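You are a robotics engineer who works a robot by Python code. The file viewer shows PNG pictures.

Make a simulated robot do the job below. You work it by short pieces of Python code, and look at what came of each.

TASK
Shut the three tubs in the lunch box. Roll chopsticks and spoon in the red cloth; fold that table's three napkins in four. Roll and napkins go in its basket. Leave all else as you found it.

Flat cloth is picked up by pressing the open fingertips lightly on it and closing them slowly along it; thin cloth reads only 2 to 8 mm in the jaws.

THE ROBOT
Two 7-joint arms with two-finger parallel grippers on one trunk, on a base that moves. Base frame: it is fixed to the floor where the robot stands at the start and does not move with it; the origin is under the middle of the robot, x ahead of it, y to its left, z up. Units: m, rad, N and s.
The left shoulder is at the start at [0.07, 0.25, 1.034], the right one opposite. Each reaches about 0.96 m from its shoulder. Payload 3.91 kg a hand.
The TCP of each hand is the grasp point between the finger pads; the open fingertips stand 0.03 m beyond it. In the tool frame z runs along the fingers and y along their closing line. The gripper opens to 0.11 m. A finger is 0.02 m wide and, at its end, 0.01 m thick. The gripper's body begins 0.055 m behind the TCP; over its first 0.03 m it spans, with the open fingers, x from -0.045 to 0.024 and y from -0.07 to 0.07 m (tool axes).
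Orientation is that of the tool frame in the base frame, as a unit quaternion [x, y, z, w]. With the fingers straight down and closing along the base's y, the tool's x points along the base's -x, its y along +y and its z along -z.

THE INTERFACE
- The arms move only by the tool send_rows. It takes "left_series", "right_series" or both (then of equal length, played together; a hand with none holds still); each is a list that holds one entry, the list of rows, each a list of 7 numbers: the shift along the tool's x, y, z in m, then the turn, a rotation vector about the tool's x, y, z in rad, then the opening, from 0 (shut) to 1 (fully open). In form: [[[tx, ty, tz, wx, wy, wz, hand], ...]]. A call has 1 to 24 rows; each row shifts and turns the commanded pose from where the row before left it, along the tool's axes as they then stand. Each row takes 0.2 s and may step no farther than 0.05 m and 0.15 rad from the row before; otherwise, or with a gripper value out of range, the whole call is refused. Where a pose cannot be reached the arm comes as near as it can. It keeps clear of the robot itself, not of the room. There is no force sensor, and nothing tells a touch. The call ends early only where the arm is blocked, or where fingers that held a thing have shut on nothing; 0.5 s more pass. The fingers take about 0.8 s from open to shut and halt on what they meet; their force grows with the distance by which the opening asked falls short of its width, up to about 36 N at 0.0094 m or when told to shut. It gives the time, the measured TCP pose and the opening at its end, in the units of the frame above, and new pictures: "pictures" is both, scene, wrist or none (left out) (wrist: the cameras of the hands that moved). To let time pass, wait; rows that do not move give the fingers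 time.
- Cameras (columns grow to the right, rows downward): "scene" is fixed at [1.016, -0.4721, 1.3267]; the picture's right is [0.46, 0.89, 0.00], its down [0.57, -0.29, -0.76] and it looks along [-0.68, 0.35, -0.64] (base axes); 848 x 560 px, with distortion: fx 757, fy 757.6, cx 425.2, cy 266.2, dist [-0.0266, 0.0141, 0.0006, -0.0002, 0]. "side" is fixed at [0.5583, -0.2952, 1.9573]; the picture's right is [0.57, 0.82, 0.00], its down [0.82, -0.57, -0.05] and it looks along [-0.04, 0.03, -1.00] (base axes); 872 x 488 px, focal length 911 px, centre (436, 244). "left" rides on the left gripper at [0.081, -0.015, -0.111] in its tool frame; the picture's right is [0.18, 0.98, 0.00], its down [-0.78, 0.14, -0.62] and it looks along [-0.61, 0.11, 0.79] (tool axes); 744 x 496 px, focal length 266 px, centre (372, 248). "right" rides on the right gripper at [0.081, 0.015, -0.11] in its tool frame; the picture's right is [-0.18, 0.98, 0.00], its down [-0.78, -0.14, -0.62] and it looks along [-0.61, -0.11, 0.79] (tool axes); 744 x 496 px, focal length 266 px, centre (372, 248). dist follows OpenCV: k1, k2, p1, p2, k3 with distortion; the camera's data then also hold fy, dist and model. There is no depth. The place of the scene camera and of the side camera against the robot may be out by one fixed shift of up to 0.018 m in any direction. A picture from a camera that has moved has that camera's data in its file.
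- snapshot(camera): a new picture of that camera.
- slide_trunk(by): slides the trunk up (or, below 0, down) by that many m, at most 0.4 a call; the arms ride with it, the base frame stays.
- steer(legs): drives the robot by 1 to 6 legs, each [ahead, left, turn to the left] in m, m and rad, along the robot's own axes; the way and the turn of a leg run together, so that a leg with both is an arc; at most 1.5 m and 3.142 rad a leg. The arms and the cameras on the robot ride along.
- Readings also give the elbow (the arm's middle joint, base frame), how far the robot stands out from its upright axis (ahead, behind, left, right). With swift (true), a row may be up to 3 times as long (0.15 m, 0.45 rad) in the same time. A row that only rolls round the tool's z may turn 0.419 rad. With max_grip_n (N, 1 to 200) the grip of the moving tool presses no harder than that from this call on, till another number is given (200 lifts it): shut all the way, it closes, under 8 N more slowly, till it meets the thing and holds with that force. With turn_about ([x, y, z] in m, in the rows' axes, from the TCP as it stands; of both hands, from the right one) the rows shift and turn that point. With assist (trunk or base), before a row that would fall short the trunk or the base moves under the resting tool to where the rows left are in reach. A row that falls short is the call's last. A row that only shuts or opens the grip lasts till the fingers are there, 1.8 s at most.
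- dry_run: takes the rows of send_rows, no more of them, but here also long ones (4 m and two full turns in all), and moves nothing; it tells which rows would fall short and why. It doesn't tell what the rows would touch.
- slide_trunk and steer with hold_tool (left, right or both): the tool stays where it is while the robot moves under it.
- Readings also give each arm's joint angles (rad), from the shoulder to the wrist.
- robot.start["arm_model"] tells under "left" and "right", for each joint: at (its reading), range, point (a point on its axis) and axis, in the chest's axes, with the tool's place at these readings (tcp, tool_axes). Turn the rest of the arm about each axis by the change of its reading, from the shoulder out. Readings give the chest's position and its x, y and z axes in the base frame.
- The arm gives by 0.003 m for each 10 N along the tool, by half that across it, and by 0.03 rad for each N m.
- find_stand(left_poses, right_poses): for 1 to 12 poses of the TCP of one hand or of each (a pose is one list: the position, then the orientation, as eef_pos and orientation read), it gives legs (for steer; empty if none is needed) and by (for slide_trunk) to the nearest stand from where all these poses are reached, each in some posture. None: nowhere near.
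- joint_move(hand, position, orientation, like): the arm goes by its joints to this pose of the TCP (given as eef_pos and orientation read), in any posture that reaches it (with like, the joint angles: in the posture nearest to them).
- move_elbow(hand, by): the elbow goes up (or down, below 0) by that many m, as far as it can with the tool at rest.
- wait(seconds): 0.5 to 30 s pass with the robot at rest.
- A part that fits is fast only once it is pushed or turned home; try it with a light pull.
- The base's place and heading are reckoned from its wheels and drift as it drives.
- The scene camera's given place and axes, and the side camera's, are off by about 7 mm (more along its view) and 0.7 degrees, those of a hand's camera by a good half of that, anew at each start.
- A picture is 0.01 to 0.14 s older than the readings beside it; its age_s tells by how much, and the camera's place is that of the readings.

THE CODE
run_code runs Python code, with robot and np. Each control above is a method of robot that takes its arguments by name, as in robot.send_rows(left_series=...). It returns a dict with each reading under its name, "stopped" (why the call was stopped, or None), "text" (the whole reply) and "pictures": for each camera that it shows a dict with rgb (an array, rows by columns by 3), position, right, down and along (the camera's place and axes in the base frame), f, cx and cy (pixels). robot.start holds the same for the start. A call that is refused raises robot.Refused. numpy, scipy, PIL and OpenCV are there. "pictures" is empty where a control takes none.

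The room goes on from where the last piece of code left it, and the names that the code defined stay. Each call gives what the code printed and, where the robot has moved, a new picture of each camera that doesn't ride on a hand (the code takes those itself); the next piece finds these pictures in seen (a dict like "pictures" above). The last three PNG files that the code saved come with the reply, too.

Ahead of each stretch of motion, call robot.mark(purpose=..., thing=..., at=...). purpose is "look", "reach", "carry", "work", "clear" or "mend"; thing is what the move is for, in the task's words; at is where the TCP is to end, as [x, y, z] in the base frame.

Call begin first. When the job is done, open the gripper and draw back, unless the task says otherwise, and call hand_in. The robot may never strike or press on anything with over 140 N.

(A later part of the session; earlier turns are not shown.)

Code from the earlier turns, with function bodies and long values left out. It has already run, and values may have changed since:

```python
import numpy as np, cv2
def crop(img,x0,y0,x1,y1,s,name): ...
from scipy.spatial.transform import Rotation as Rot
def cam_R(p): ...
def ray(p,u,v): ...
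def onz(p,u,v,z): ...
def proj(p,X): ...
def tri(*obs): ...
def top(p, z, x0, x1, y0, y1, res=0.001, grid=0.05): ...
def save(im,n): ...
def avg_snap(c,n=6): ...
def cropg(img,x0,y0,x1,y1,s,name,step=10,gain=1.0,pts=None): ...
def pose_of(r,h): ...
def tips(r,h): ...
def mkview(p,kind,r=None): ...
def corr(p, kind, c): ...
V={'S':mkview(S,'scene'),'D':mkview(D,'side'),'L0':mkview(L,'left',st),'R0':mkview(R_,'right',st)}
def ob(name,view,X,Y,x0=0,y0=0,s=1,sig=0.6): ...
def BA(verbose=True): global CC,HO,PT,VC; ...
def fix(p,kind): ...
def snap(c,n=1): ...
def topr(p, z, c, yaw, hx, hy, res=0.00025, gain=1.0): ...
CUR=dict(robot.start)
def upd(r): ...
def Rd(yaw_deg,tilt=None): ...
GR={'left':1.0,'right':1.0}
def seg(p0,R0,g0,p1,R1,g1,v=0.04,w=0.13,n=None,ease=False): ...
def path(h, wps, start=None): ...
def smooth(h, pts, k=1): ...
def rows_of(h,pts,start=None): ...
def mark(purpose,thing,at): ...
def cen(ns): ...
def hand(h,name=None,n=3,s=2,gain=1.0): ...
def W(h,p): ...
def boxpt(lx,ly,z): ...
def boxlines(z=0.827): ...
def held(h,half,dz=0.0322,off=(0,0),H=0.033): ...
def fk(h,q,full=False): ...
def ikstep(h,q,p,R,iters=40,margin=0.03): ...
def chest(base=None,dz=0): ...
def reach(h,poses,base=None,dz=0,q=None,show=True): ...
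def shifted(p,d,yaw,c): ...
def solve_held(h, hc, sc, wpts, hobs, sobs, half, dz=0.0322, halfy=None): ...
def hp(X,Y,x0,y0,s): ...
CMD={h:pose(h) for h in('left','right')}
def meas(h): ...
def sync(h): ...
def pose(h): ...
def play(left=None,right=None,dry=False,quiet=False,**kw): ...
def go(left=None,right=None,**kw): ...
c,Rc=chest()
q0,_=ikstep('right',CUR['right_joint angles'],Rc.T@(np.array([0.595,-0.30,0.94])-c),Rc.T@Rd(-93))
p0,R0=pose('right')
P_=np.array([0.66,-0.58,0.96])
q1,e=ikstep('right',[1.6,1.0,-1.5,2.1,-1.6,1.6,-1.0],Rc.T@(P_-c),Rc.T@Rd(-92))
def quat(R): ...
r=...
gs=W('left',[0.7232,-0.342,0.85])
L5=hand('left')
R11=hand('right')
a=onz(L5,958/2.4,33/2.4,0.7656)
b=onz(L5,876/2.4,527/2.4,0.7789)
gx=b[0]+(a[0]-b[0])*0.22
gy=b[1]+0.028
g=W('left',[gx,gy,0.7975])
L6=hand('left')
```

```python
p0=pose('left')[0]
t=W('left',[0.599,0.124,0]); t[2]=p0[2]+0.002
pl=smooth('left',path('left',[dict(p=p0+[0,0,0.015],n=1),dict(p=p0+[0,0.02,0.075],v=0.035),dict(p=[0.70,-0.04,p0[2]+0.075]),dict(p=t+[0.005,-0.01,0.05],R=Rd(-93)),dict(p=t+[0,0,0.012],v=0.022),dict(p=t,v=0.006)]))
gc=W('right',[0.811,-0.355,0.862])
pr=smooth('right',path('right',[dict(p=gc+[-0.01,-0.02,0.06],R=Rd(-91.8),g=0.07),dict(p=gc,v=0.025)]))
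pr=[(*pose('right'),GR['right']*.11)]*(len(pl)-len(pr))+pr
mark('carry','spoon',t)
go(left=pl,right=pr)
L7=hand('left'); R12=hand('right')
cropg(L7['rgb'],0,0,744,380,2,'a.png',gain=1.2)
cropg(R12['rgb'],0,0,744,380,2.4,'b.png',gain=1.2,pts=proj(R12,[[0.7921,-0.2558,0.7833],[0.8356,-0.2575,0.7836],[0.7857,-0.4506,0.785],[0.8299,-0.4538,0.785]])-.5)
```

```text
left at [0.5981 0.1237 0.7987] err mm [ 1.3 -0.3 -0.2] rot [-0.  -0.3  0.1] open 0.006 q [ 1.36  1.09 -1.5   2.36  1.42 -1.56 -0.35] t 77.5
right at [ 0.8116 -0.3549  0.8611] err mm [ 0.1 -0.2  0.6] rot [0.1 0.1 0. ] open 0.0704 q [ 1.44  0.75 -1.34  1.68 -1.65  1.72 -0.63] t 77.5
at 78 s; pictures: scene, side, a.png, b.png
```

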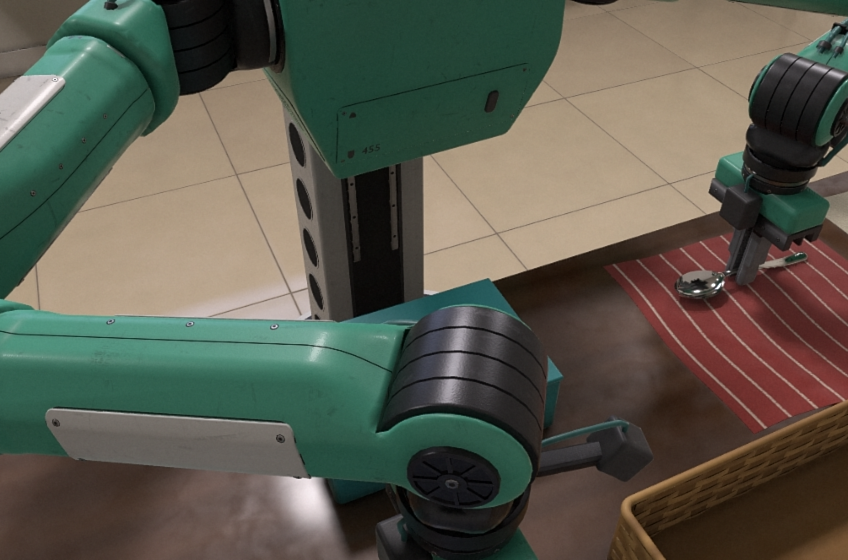

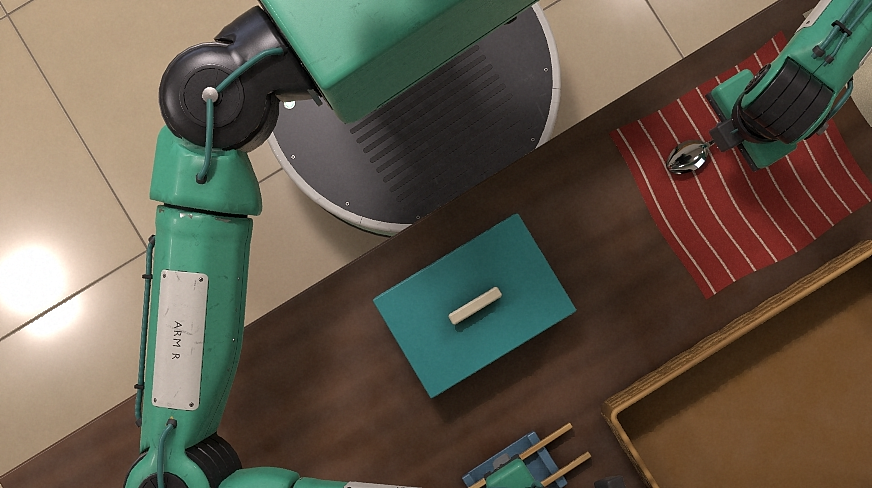

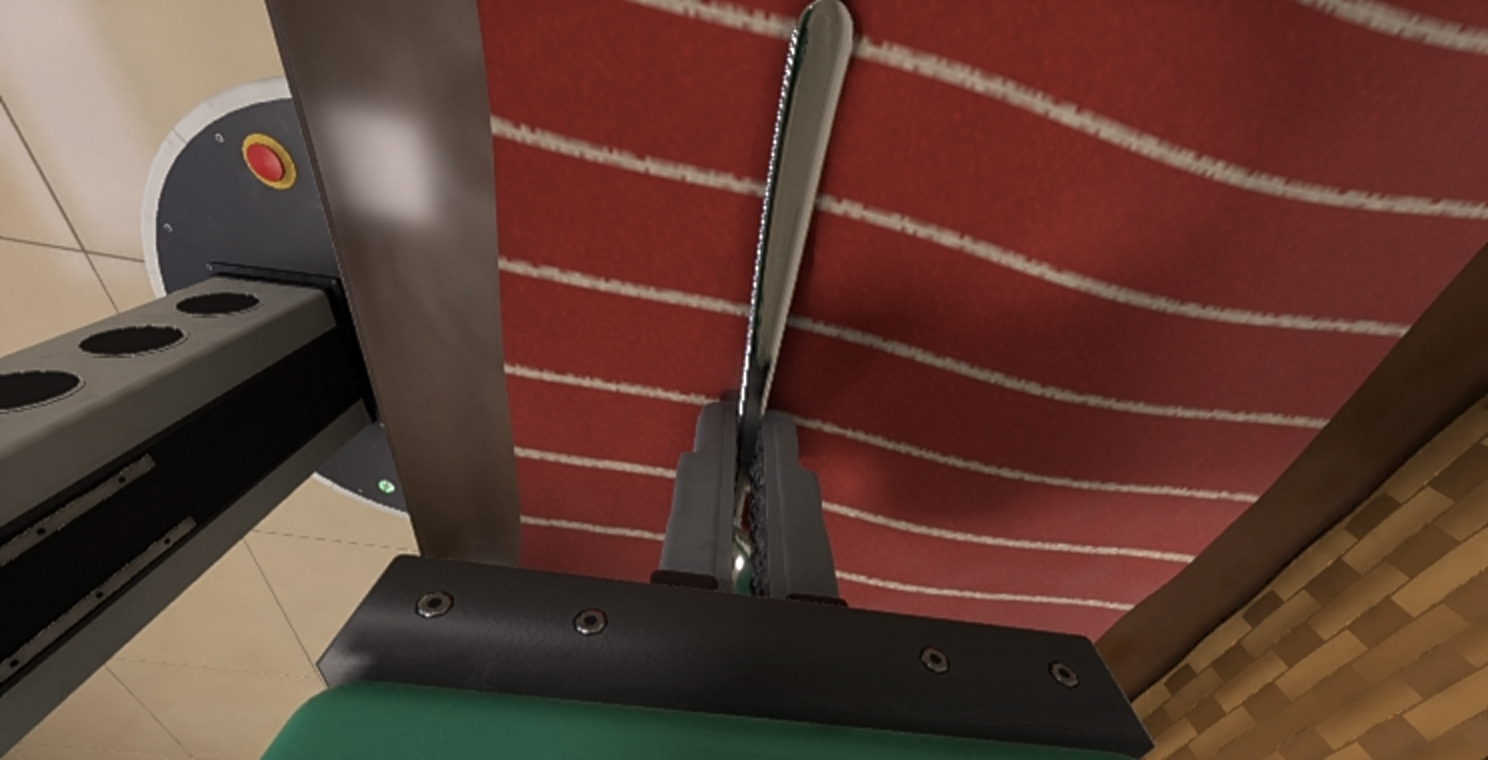

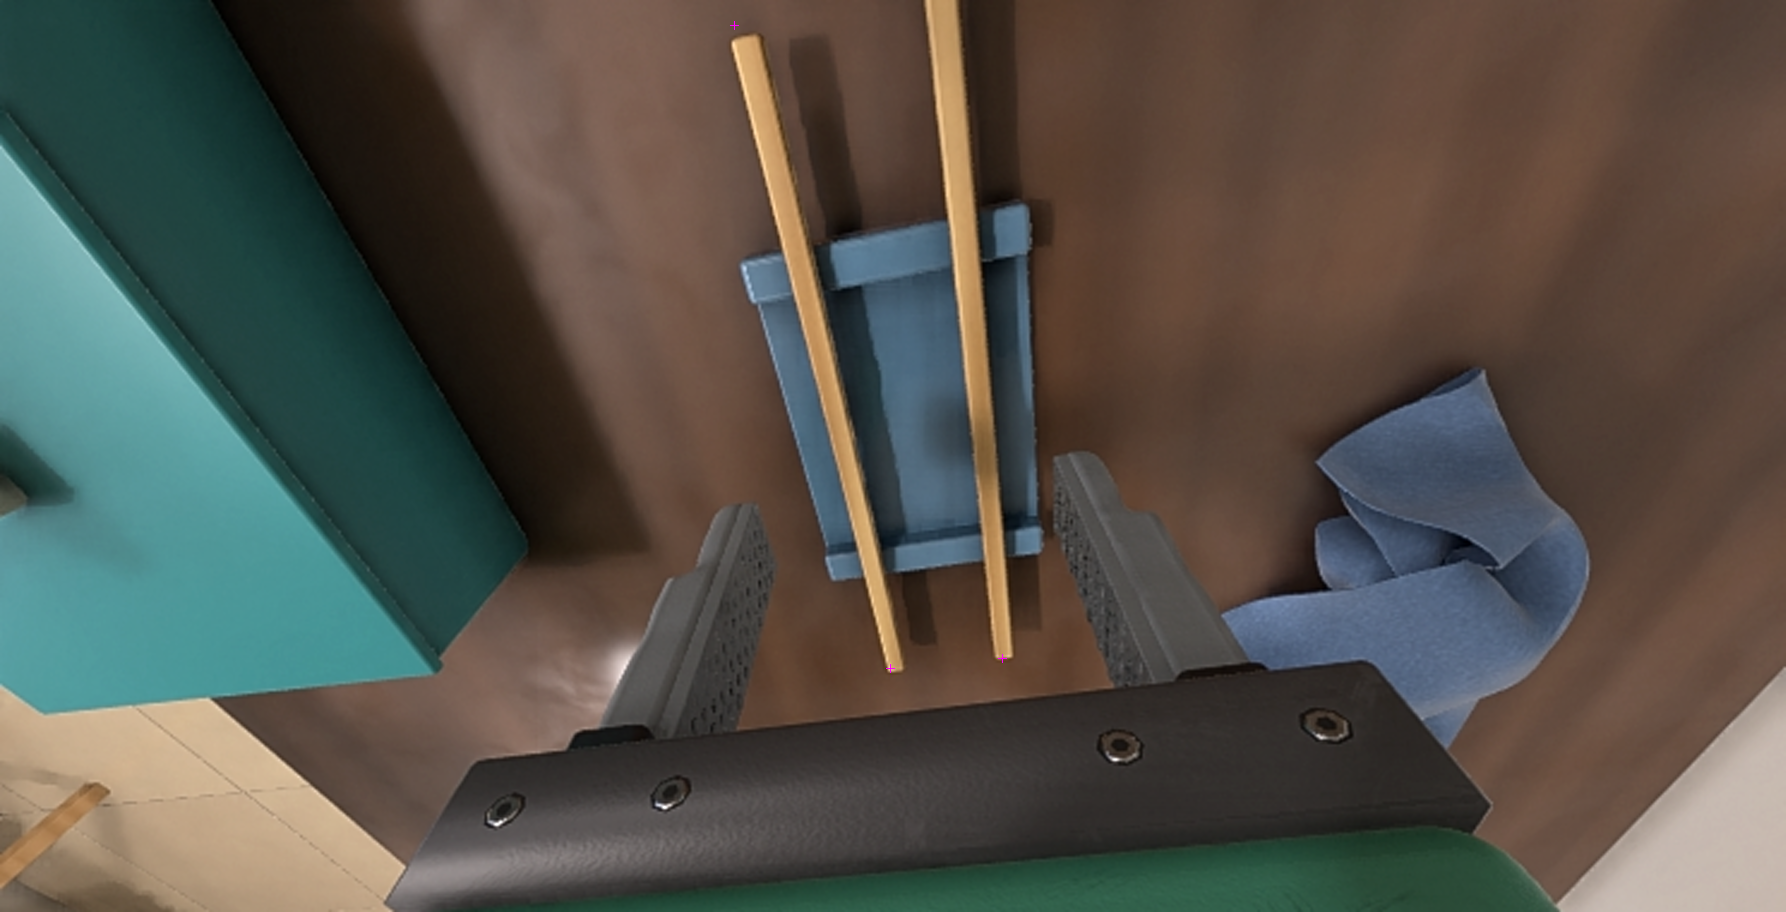

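```python
a=onz(R12,748/2.4,38/2.4,0.7833); b=onz(R12,895/2.4,670/2.4,0.7833); c_=onz(R12,942/2.4,2/2.4,0.7833); d=onz(R12,1004/2.4,657/2.4,0.7833); print(a,b,c_,d)
gx=(a[0]+b[0]+c_[0]+d[0])/4; gy=(a[1]+b[1])/2
g=W('right',[gx,gy,0.8015]); print(g)
p0=pose('left')[0]
mark('reach','chopsticks',g)
go(left=path('left',[dict(g=0.026,n=2),dict(n=1),dict(p=p0+[0,0,0.03],n=1),dict(p=p0+[-0.01,0.01,0.10],g=0.035,n=2)]),
   right=path('right',[dict(p=g+[0,0,0.015],g=0.068,n=3),dict(p=g,g=0.066,n=2),dict(n=1)]))
go(right=path('right',[dict(g=0.05,n=1),dict(g=0.018,n=5),dict(g=0.0,n=1)]),max_grip_n=14)
R13=hand('right'); cropg(R13['rgb'],150,0,650,330,3,'a.png',gain=1.2)
```

```text
[ 0.7943 -0.2584  0.7833] [ 0.787  -0.4534  0.7833] [ 0.8368 -0.2613  0.7833] [ 0.8308 -0.455   0.7833]
[ 0.8127 -0.3556  0.8   ]
left at [0.587  0.1344 0.8987] err mm [ 0.2  0.4 -0.2] rot [-0.  -0.3  0.1] open 0.0348 q [ 1.56  1.13 -1.37  2.39  1.7  -1.7  -0.35] t 79.3
right at [ 0.813  -0.3555  0.8006] err mm [0.3 0.1 0.6] rot [0.1 0.1 0.2] open 0.0676 q [ 1.36  0.75 -1.38  1.67 -1.72  1.63 -0.64] t 79.3
right at [ 0.8131 -0.3553  0.8008] err mm [0.4 0.3 0.8] rot [0.1 0.1 0.2] open 0.0132 q [ 1.36  0.75 -1.38  1.67 -1.72  1.63 -0.64] t 87.3
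at 88 s; pictures: scene, side, a.png
```

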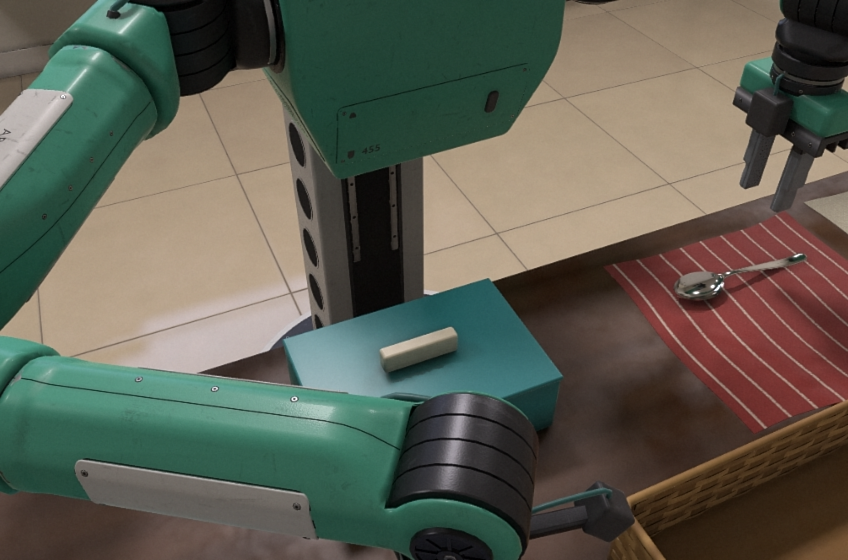

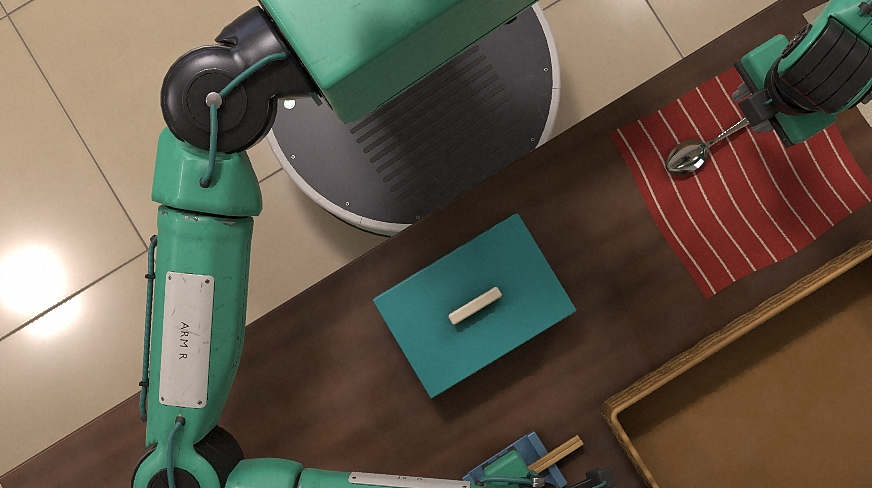

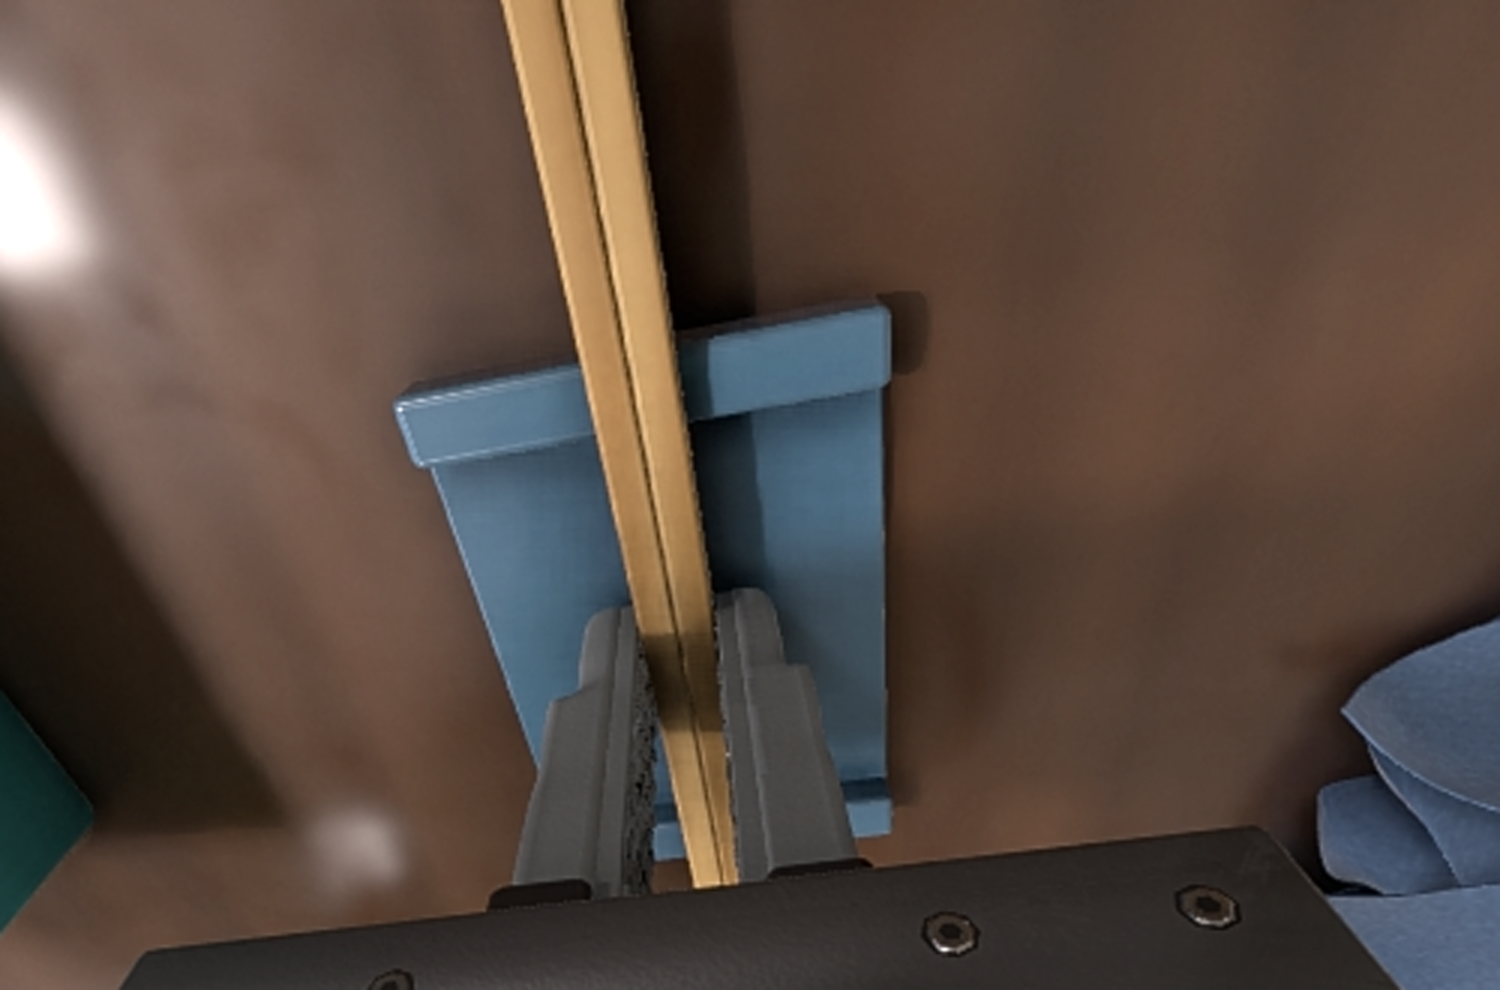

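```python
p0=pose('right')[0]; ch_z=p0[2]
mark('carry','chopsticks',[0.612,0.13,0.81])
go(right=smooth('right',path('right',[dict(p=p0+[0,0,0.02],n=1),dict(p=p0+[-0.02,0.01,0.08],v=0.035),dict(p=[0.72,-0.25,0.90])])))
def drive(legs,**kw):
    r=upd(robot.steer(legs=legs,**kw)); print('stopped',r['stopped'],'base',CUR['robot x, y, heading'],'chest',CUR['chest position'],'t',CUR['clock'])
    for h in('left','right'): sync(h); print(h,meas(h)[0],CUR[h+'_opening'])
    return r
drive([[-0.02,0.255,0]])
L8=hand('left'); R14=hand('right')
save(top(R14,0.764,0.45,0.9,-0.2,0.35,0.0006,0.02),'a.png')
save(top(L8,0.764,0.45,1.2,0.1,0.7,0.0006,0.05),'b.png')
```

```text
right at [ 0.72   -0.2495  0.9002] err mm [0.  0.5 0.2] rot [0.1 0.1 0. ] open 0.0132 q [ 1.54  0.63 -1.36  1.93 -1.53  1.75 -0.25] t 89.7
stopped None base [0.1787, 0.1216, 0.0] chest [0.1797, 0.1202, 1.0313] t 98.5
left [0.5671 0.3784 0.8982] 0.0348
right [ 0.7012 -0.0055  0.9004] 0.0132
at 99 s; pictures: scene, side, a.png, b.png
```

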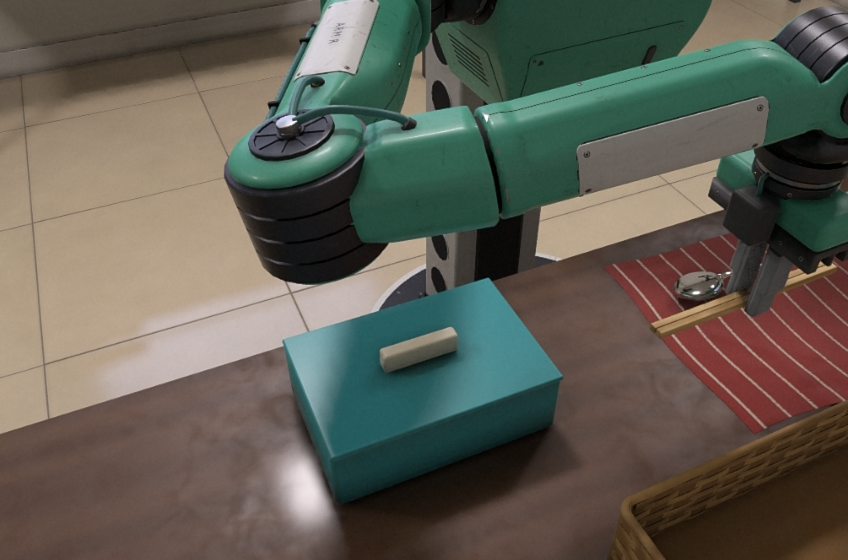

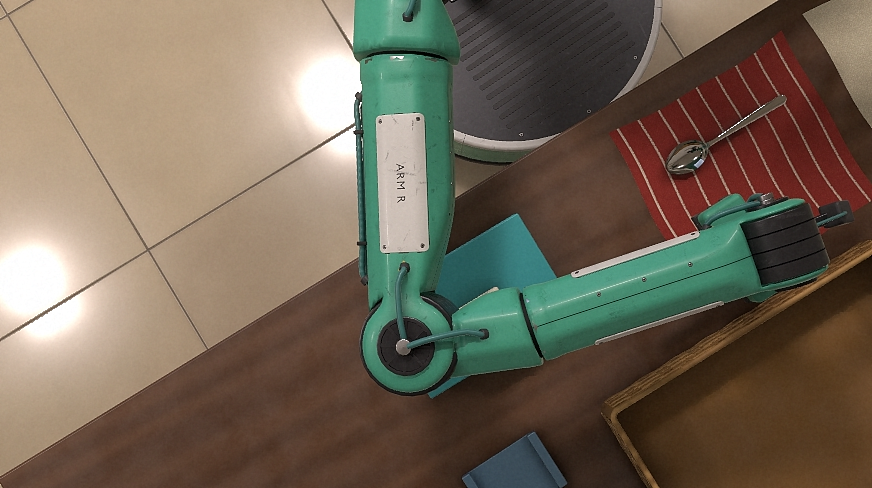

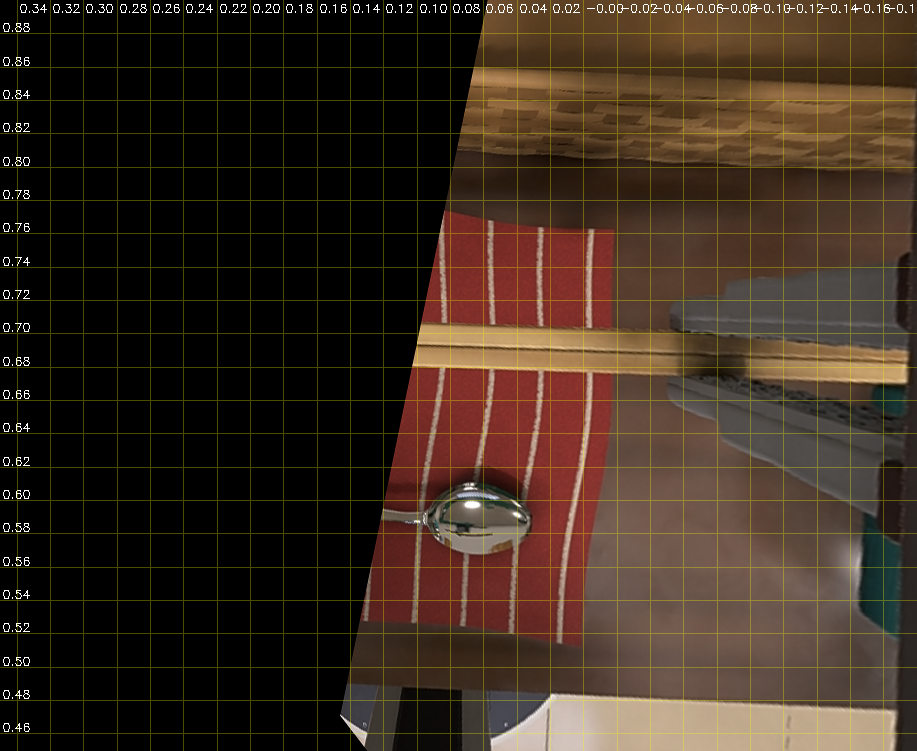

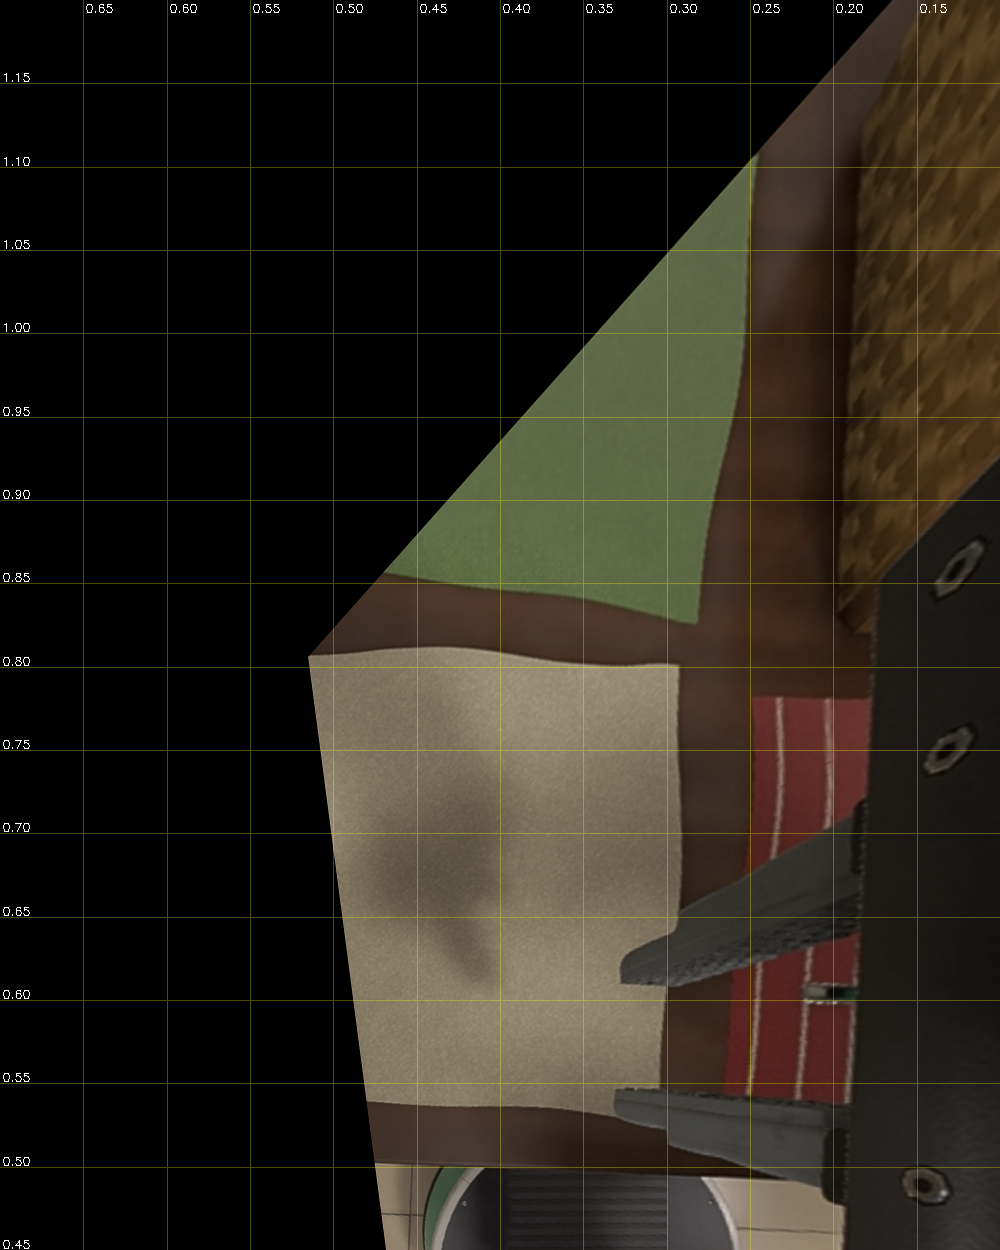

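```python
D1=snap('side',4); S1=snap('scene',3)
se=tri((D1,785.5,99.5),(S1,805.5,256))[0]; sn=tri((D1,708,145),(S1,725,277))[0]; print(se,sn,onz(D1,667,170,0.778))
HO['right']=HO['right']+[-0.0005,0.002,0]
t=W('right',[sn[0]+(se[0]-sn[0])*0.27+0.001,0.129,0]); t[2]=ch_z+0.008
yaw=-90-np.degrees(np.arctan2(se[0]-sn[0],se[1]-sn[1])); print(t,yaw)
go(right=smooth('right',path('right',[dict(p=t+[0.005,-0.008,0.05],R=Rd(yaw)),dict(p=t+[0,0,0.012],v=0.02),dict(p=t,v=0.006)])))
R15=hand('right'); cropg(R15['rgb'],150,0,650,330,2.5,'a.png',gain=1.2)
S1=snap('scene',3); cropg(S1['rgb'],590,160,848,360,5,'b.png',gain=1.2)
```

```text
[0.6057 0.2185 0.7685] [0.5979 0.0972 0.7787] [0.5938 0.0336 0.778 ]
[0.602  0.1273 0.808 ] -93.67571289008188
right at [0.6022 0.1278 0.8078] err mm [ 0.2  0.5 -0.2] rot [-0.2 -0.1  0.1] open 0.0132 q [ 1.41  0.33 -1.5   2.04 -1.7   1.66  0.19] t 104.4
at 106 s; pictures: scene, side, a.png, b.png
```

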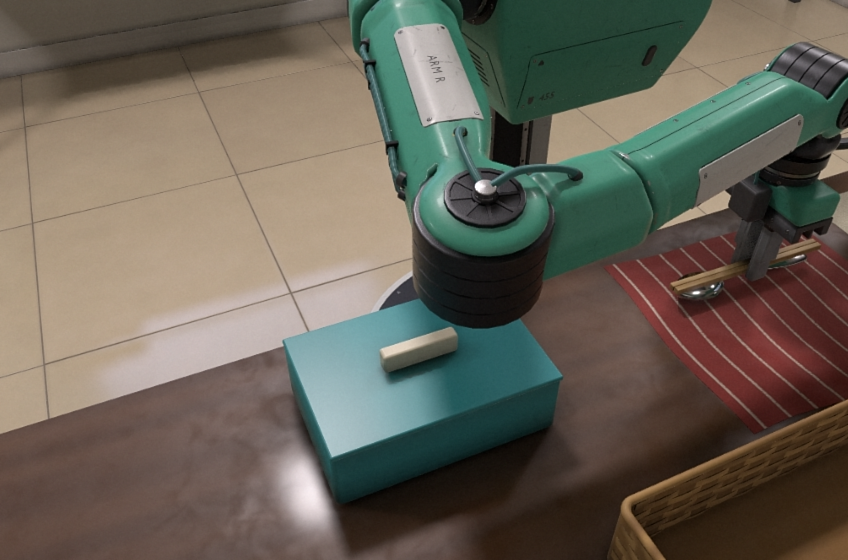

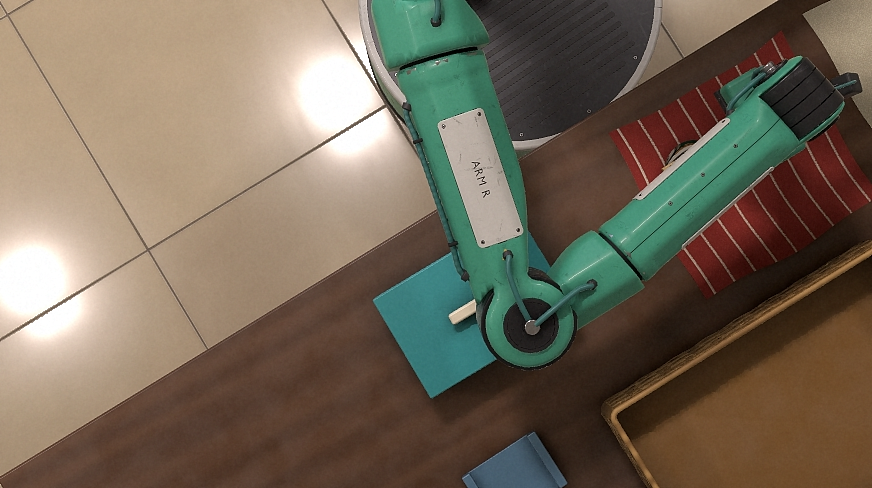

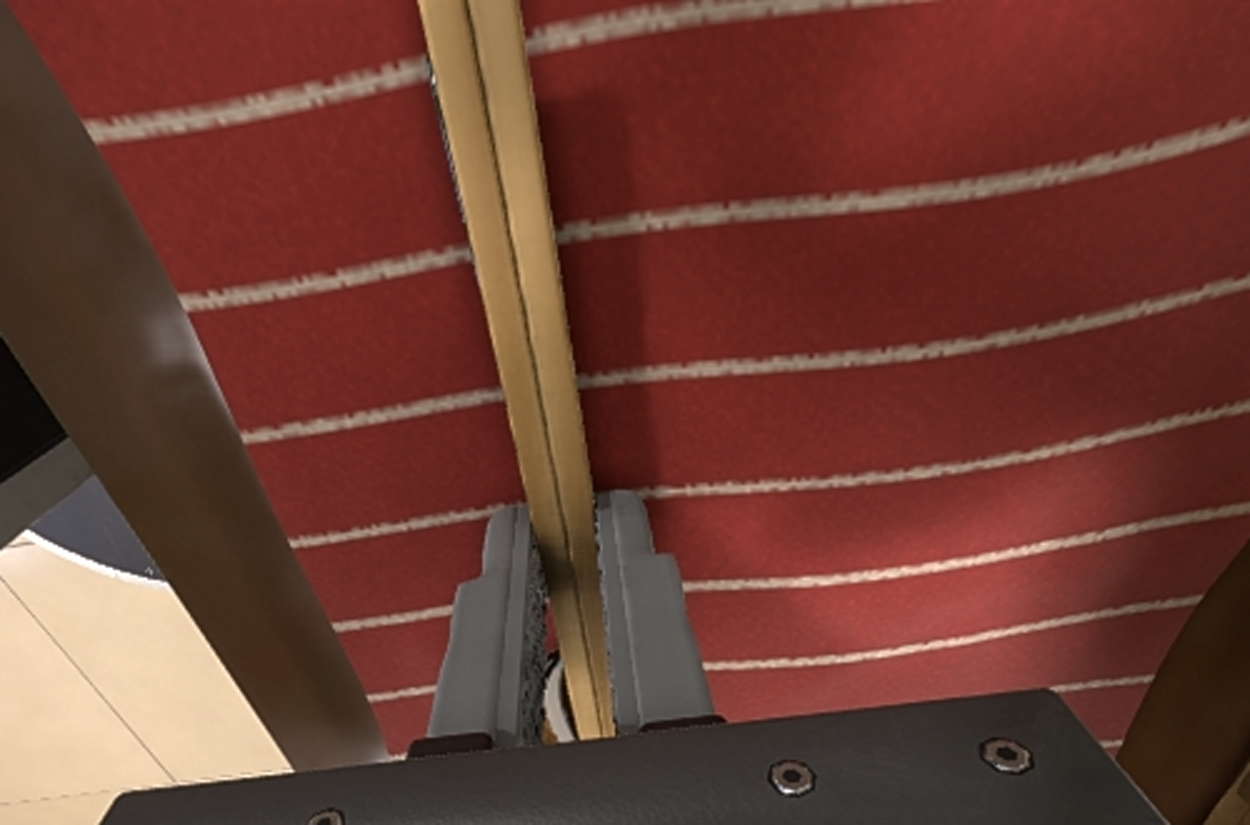

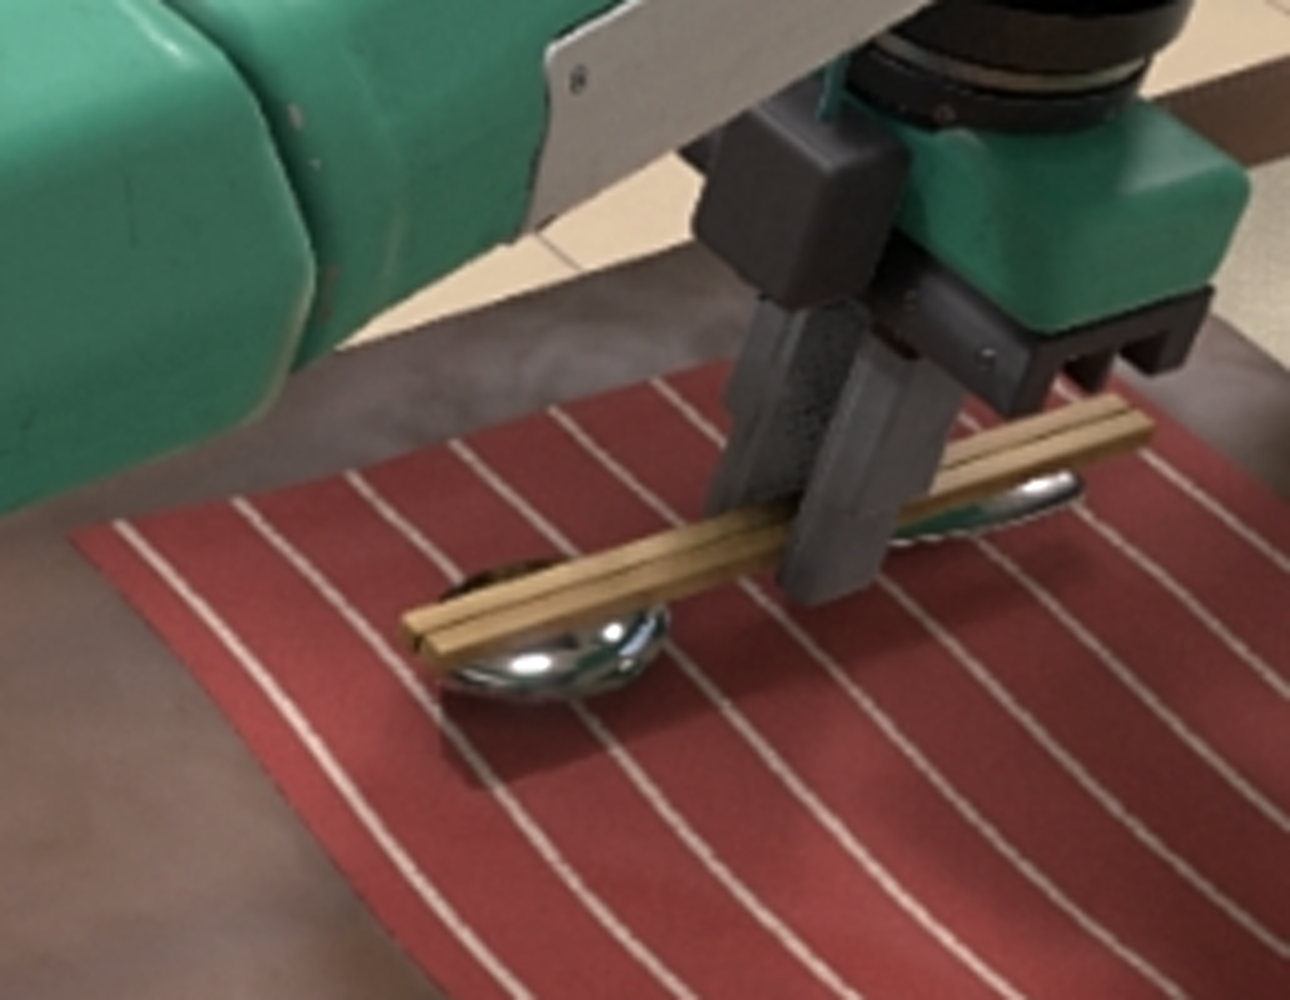

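```python
p0=pose('right')[0]
mark('clear','chopsticks',p0+[0,0,0.04])
go(right=path('right',[dict(p=p0-[0,0,0.002],n=1),dict(g=0.022,n=1),dict(p=p0+[0,0,0.015],g=0.026,n=2)]),quiet=True)
HO['left']=HO['left']+[-0.001,0.002,0]
hr=W('right',[0.538,0.035,0.835]); hl=W('left',[0.551,0.238,0.835])
mark('reach','red cloth',[0.545,0.136,0.794])
go(right=smooth('right',path('right',[dict(p=p0+[0,0,0.045],n=1),dict(p=hr+[0,0,0.02],R=Rd(-94),g=0.04),dict(p=hr,n=1)])),
   left=smooth('left',path('left',[dict(n=1),dict(p=hl+[0,0.01,0.025],R=Rd(-93),g=0.04,n=4),dict(p=hl,n=1)])))
L9=hand('left'); R16=hand('right')
save(np.hstack([top(L9,0.7645,0.47,0.70,0.1,0.33,0.0003,0.02),top(R16,0.7645,0.47,0.70,-0.08,0.15,0.0003,0.02)]),'a.png')
S1=snap('scene',3); cropg(S1['rgb'],590,160,848,360,5,'b.png',gain=1.2)
```

```text
left at [0.5496 0.2351 0.8344] err mm [-0.2 -0.9 -0. ] rot [ 0.3  0.2 -0.2] open 0.0408 q [ 1.48  0.68 -1.49  2.37  1.53 -1.64  0.06] t 109.1
right at [0.5386 0.0324 0.833 ] err mm [-0.4 -0.9 -0.5] rot [-0.1 -0.1 -0.1] open 0.04 q [ 1.42  0.57 -1.44  2.36 -1.64  1.7   0.27] t 109.1
at 109 s; pictures: scene, side, a.png, b.png
```

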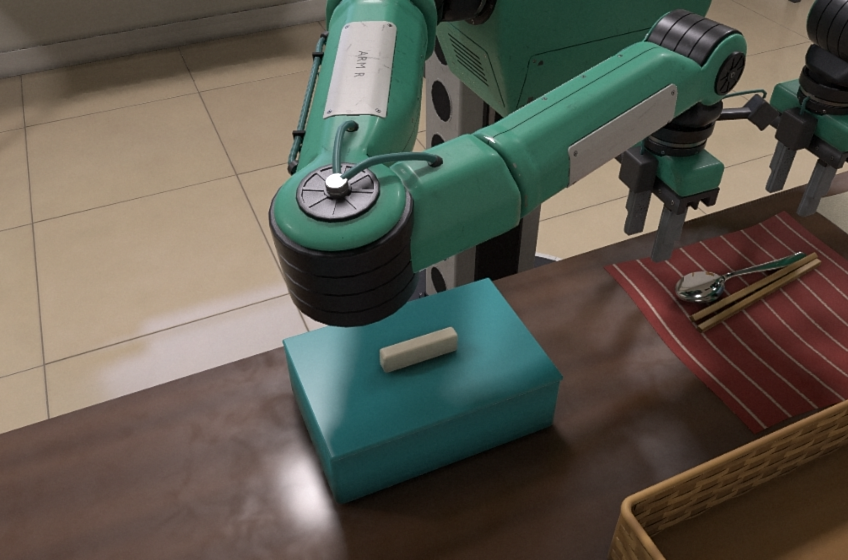

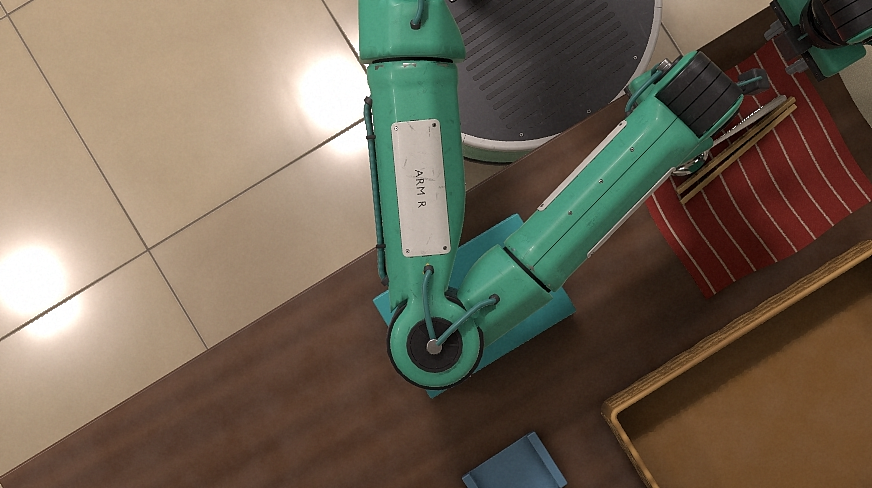

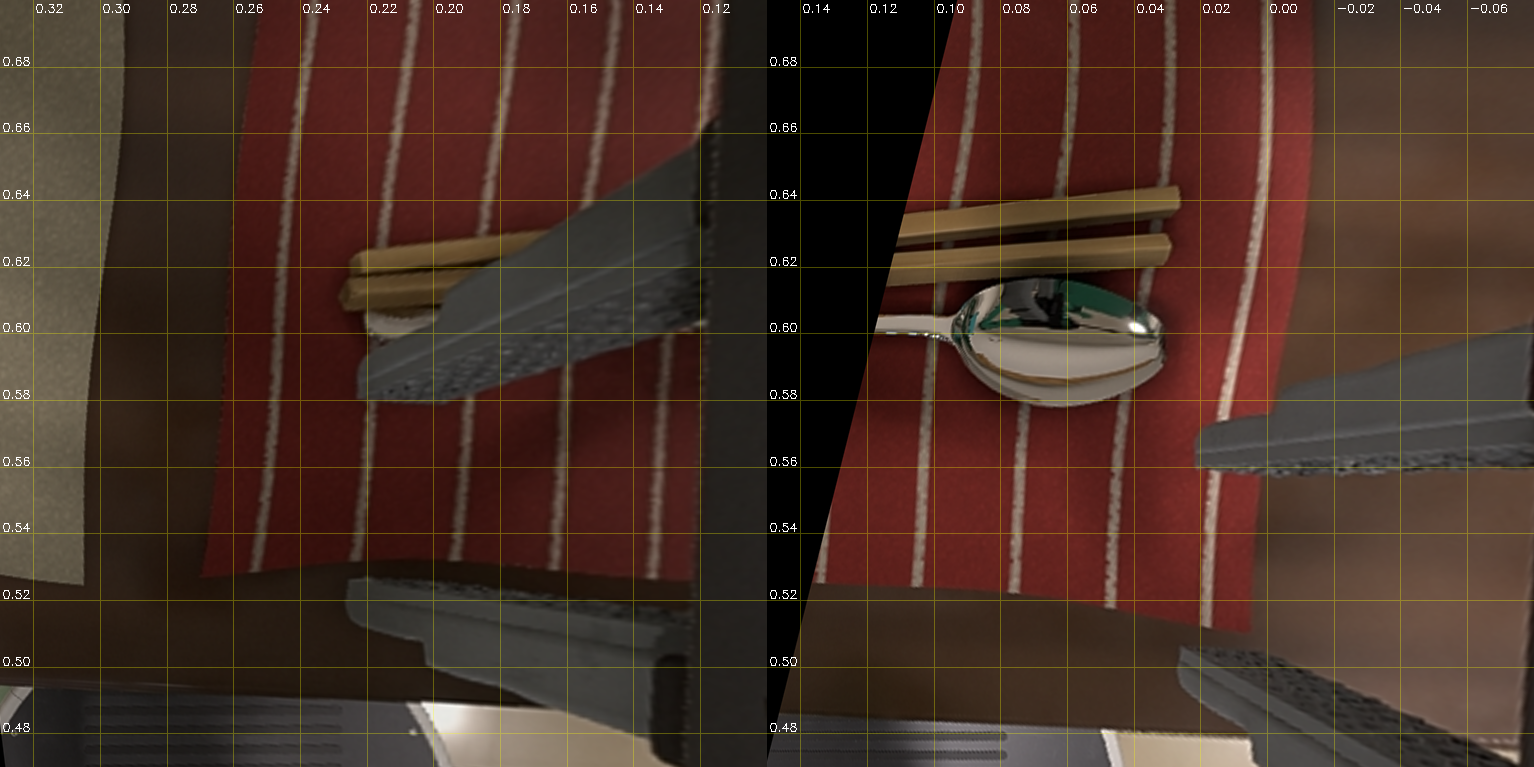

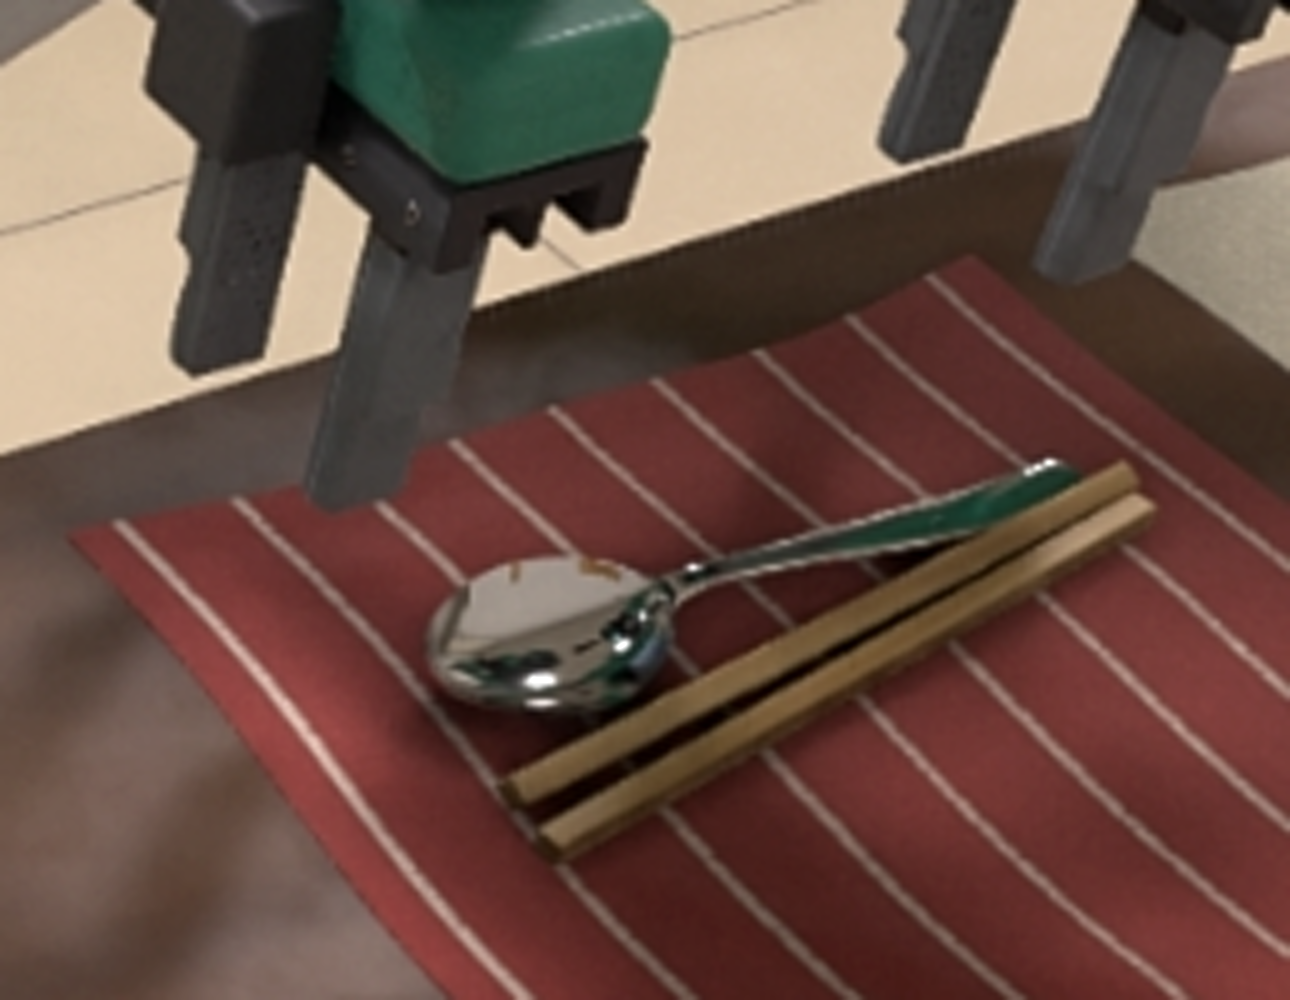

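```python
hr=W('right',[0.5415,0.035,0.7925]); hl=W('left',[0.5555,0.238,0.7925])
go(right=path('right',[dict(p=hr+[0,0,0.008],n=2),dict(p=hr,n=2)]),left=path('left',[dict(p=hl+[0,0,0.008],n=2),dict(p=hl,n=2)]))
def both(g=1.3,box=(150,40,620,330),s=2):
    global Lc,Rc_
    Lc=hand('left',n=2); Rc_=hand('right',n=2)
    save(np.hstack([cropg(Lc['rgb'],*box,s,None,gain=g),cropg(Rc_['rgb'],*box,s,None,gain=g)]),'a.png')
def sc(box=(590,160,848,440),s=4,g=1.2):
    global S1
    S1=snap('scene',2); cropg(S1['rgb'],*box,s,'b.png',gain=g)
both(); sc()
```

```text
left at [0.5545 0.2353 0.794 ] err mm [ 0.2 -0.7  2.1] rot [ 0.2 -0.2 -0.2] open 0.0396 q [ 1.4   0.68 -1.56  2.35  1.41 -1.6   0.04] t 110.6
right at [0.5421 0.0324 0.7928] err mm [-0.4 -0.9  1.8] rot [-0.1 -0.2  0. ] open 0.04 q [ 1.36  0.58 -1.52  2.34 -1.75  1.65  0.24] t 110.6
at 111 s; pictures: scene, side, a.png, b.png
```

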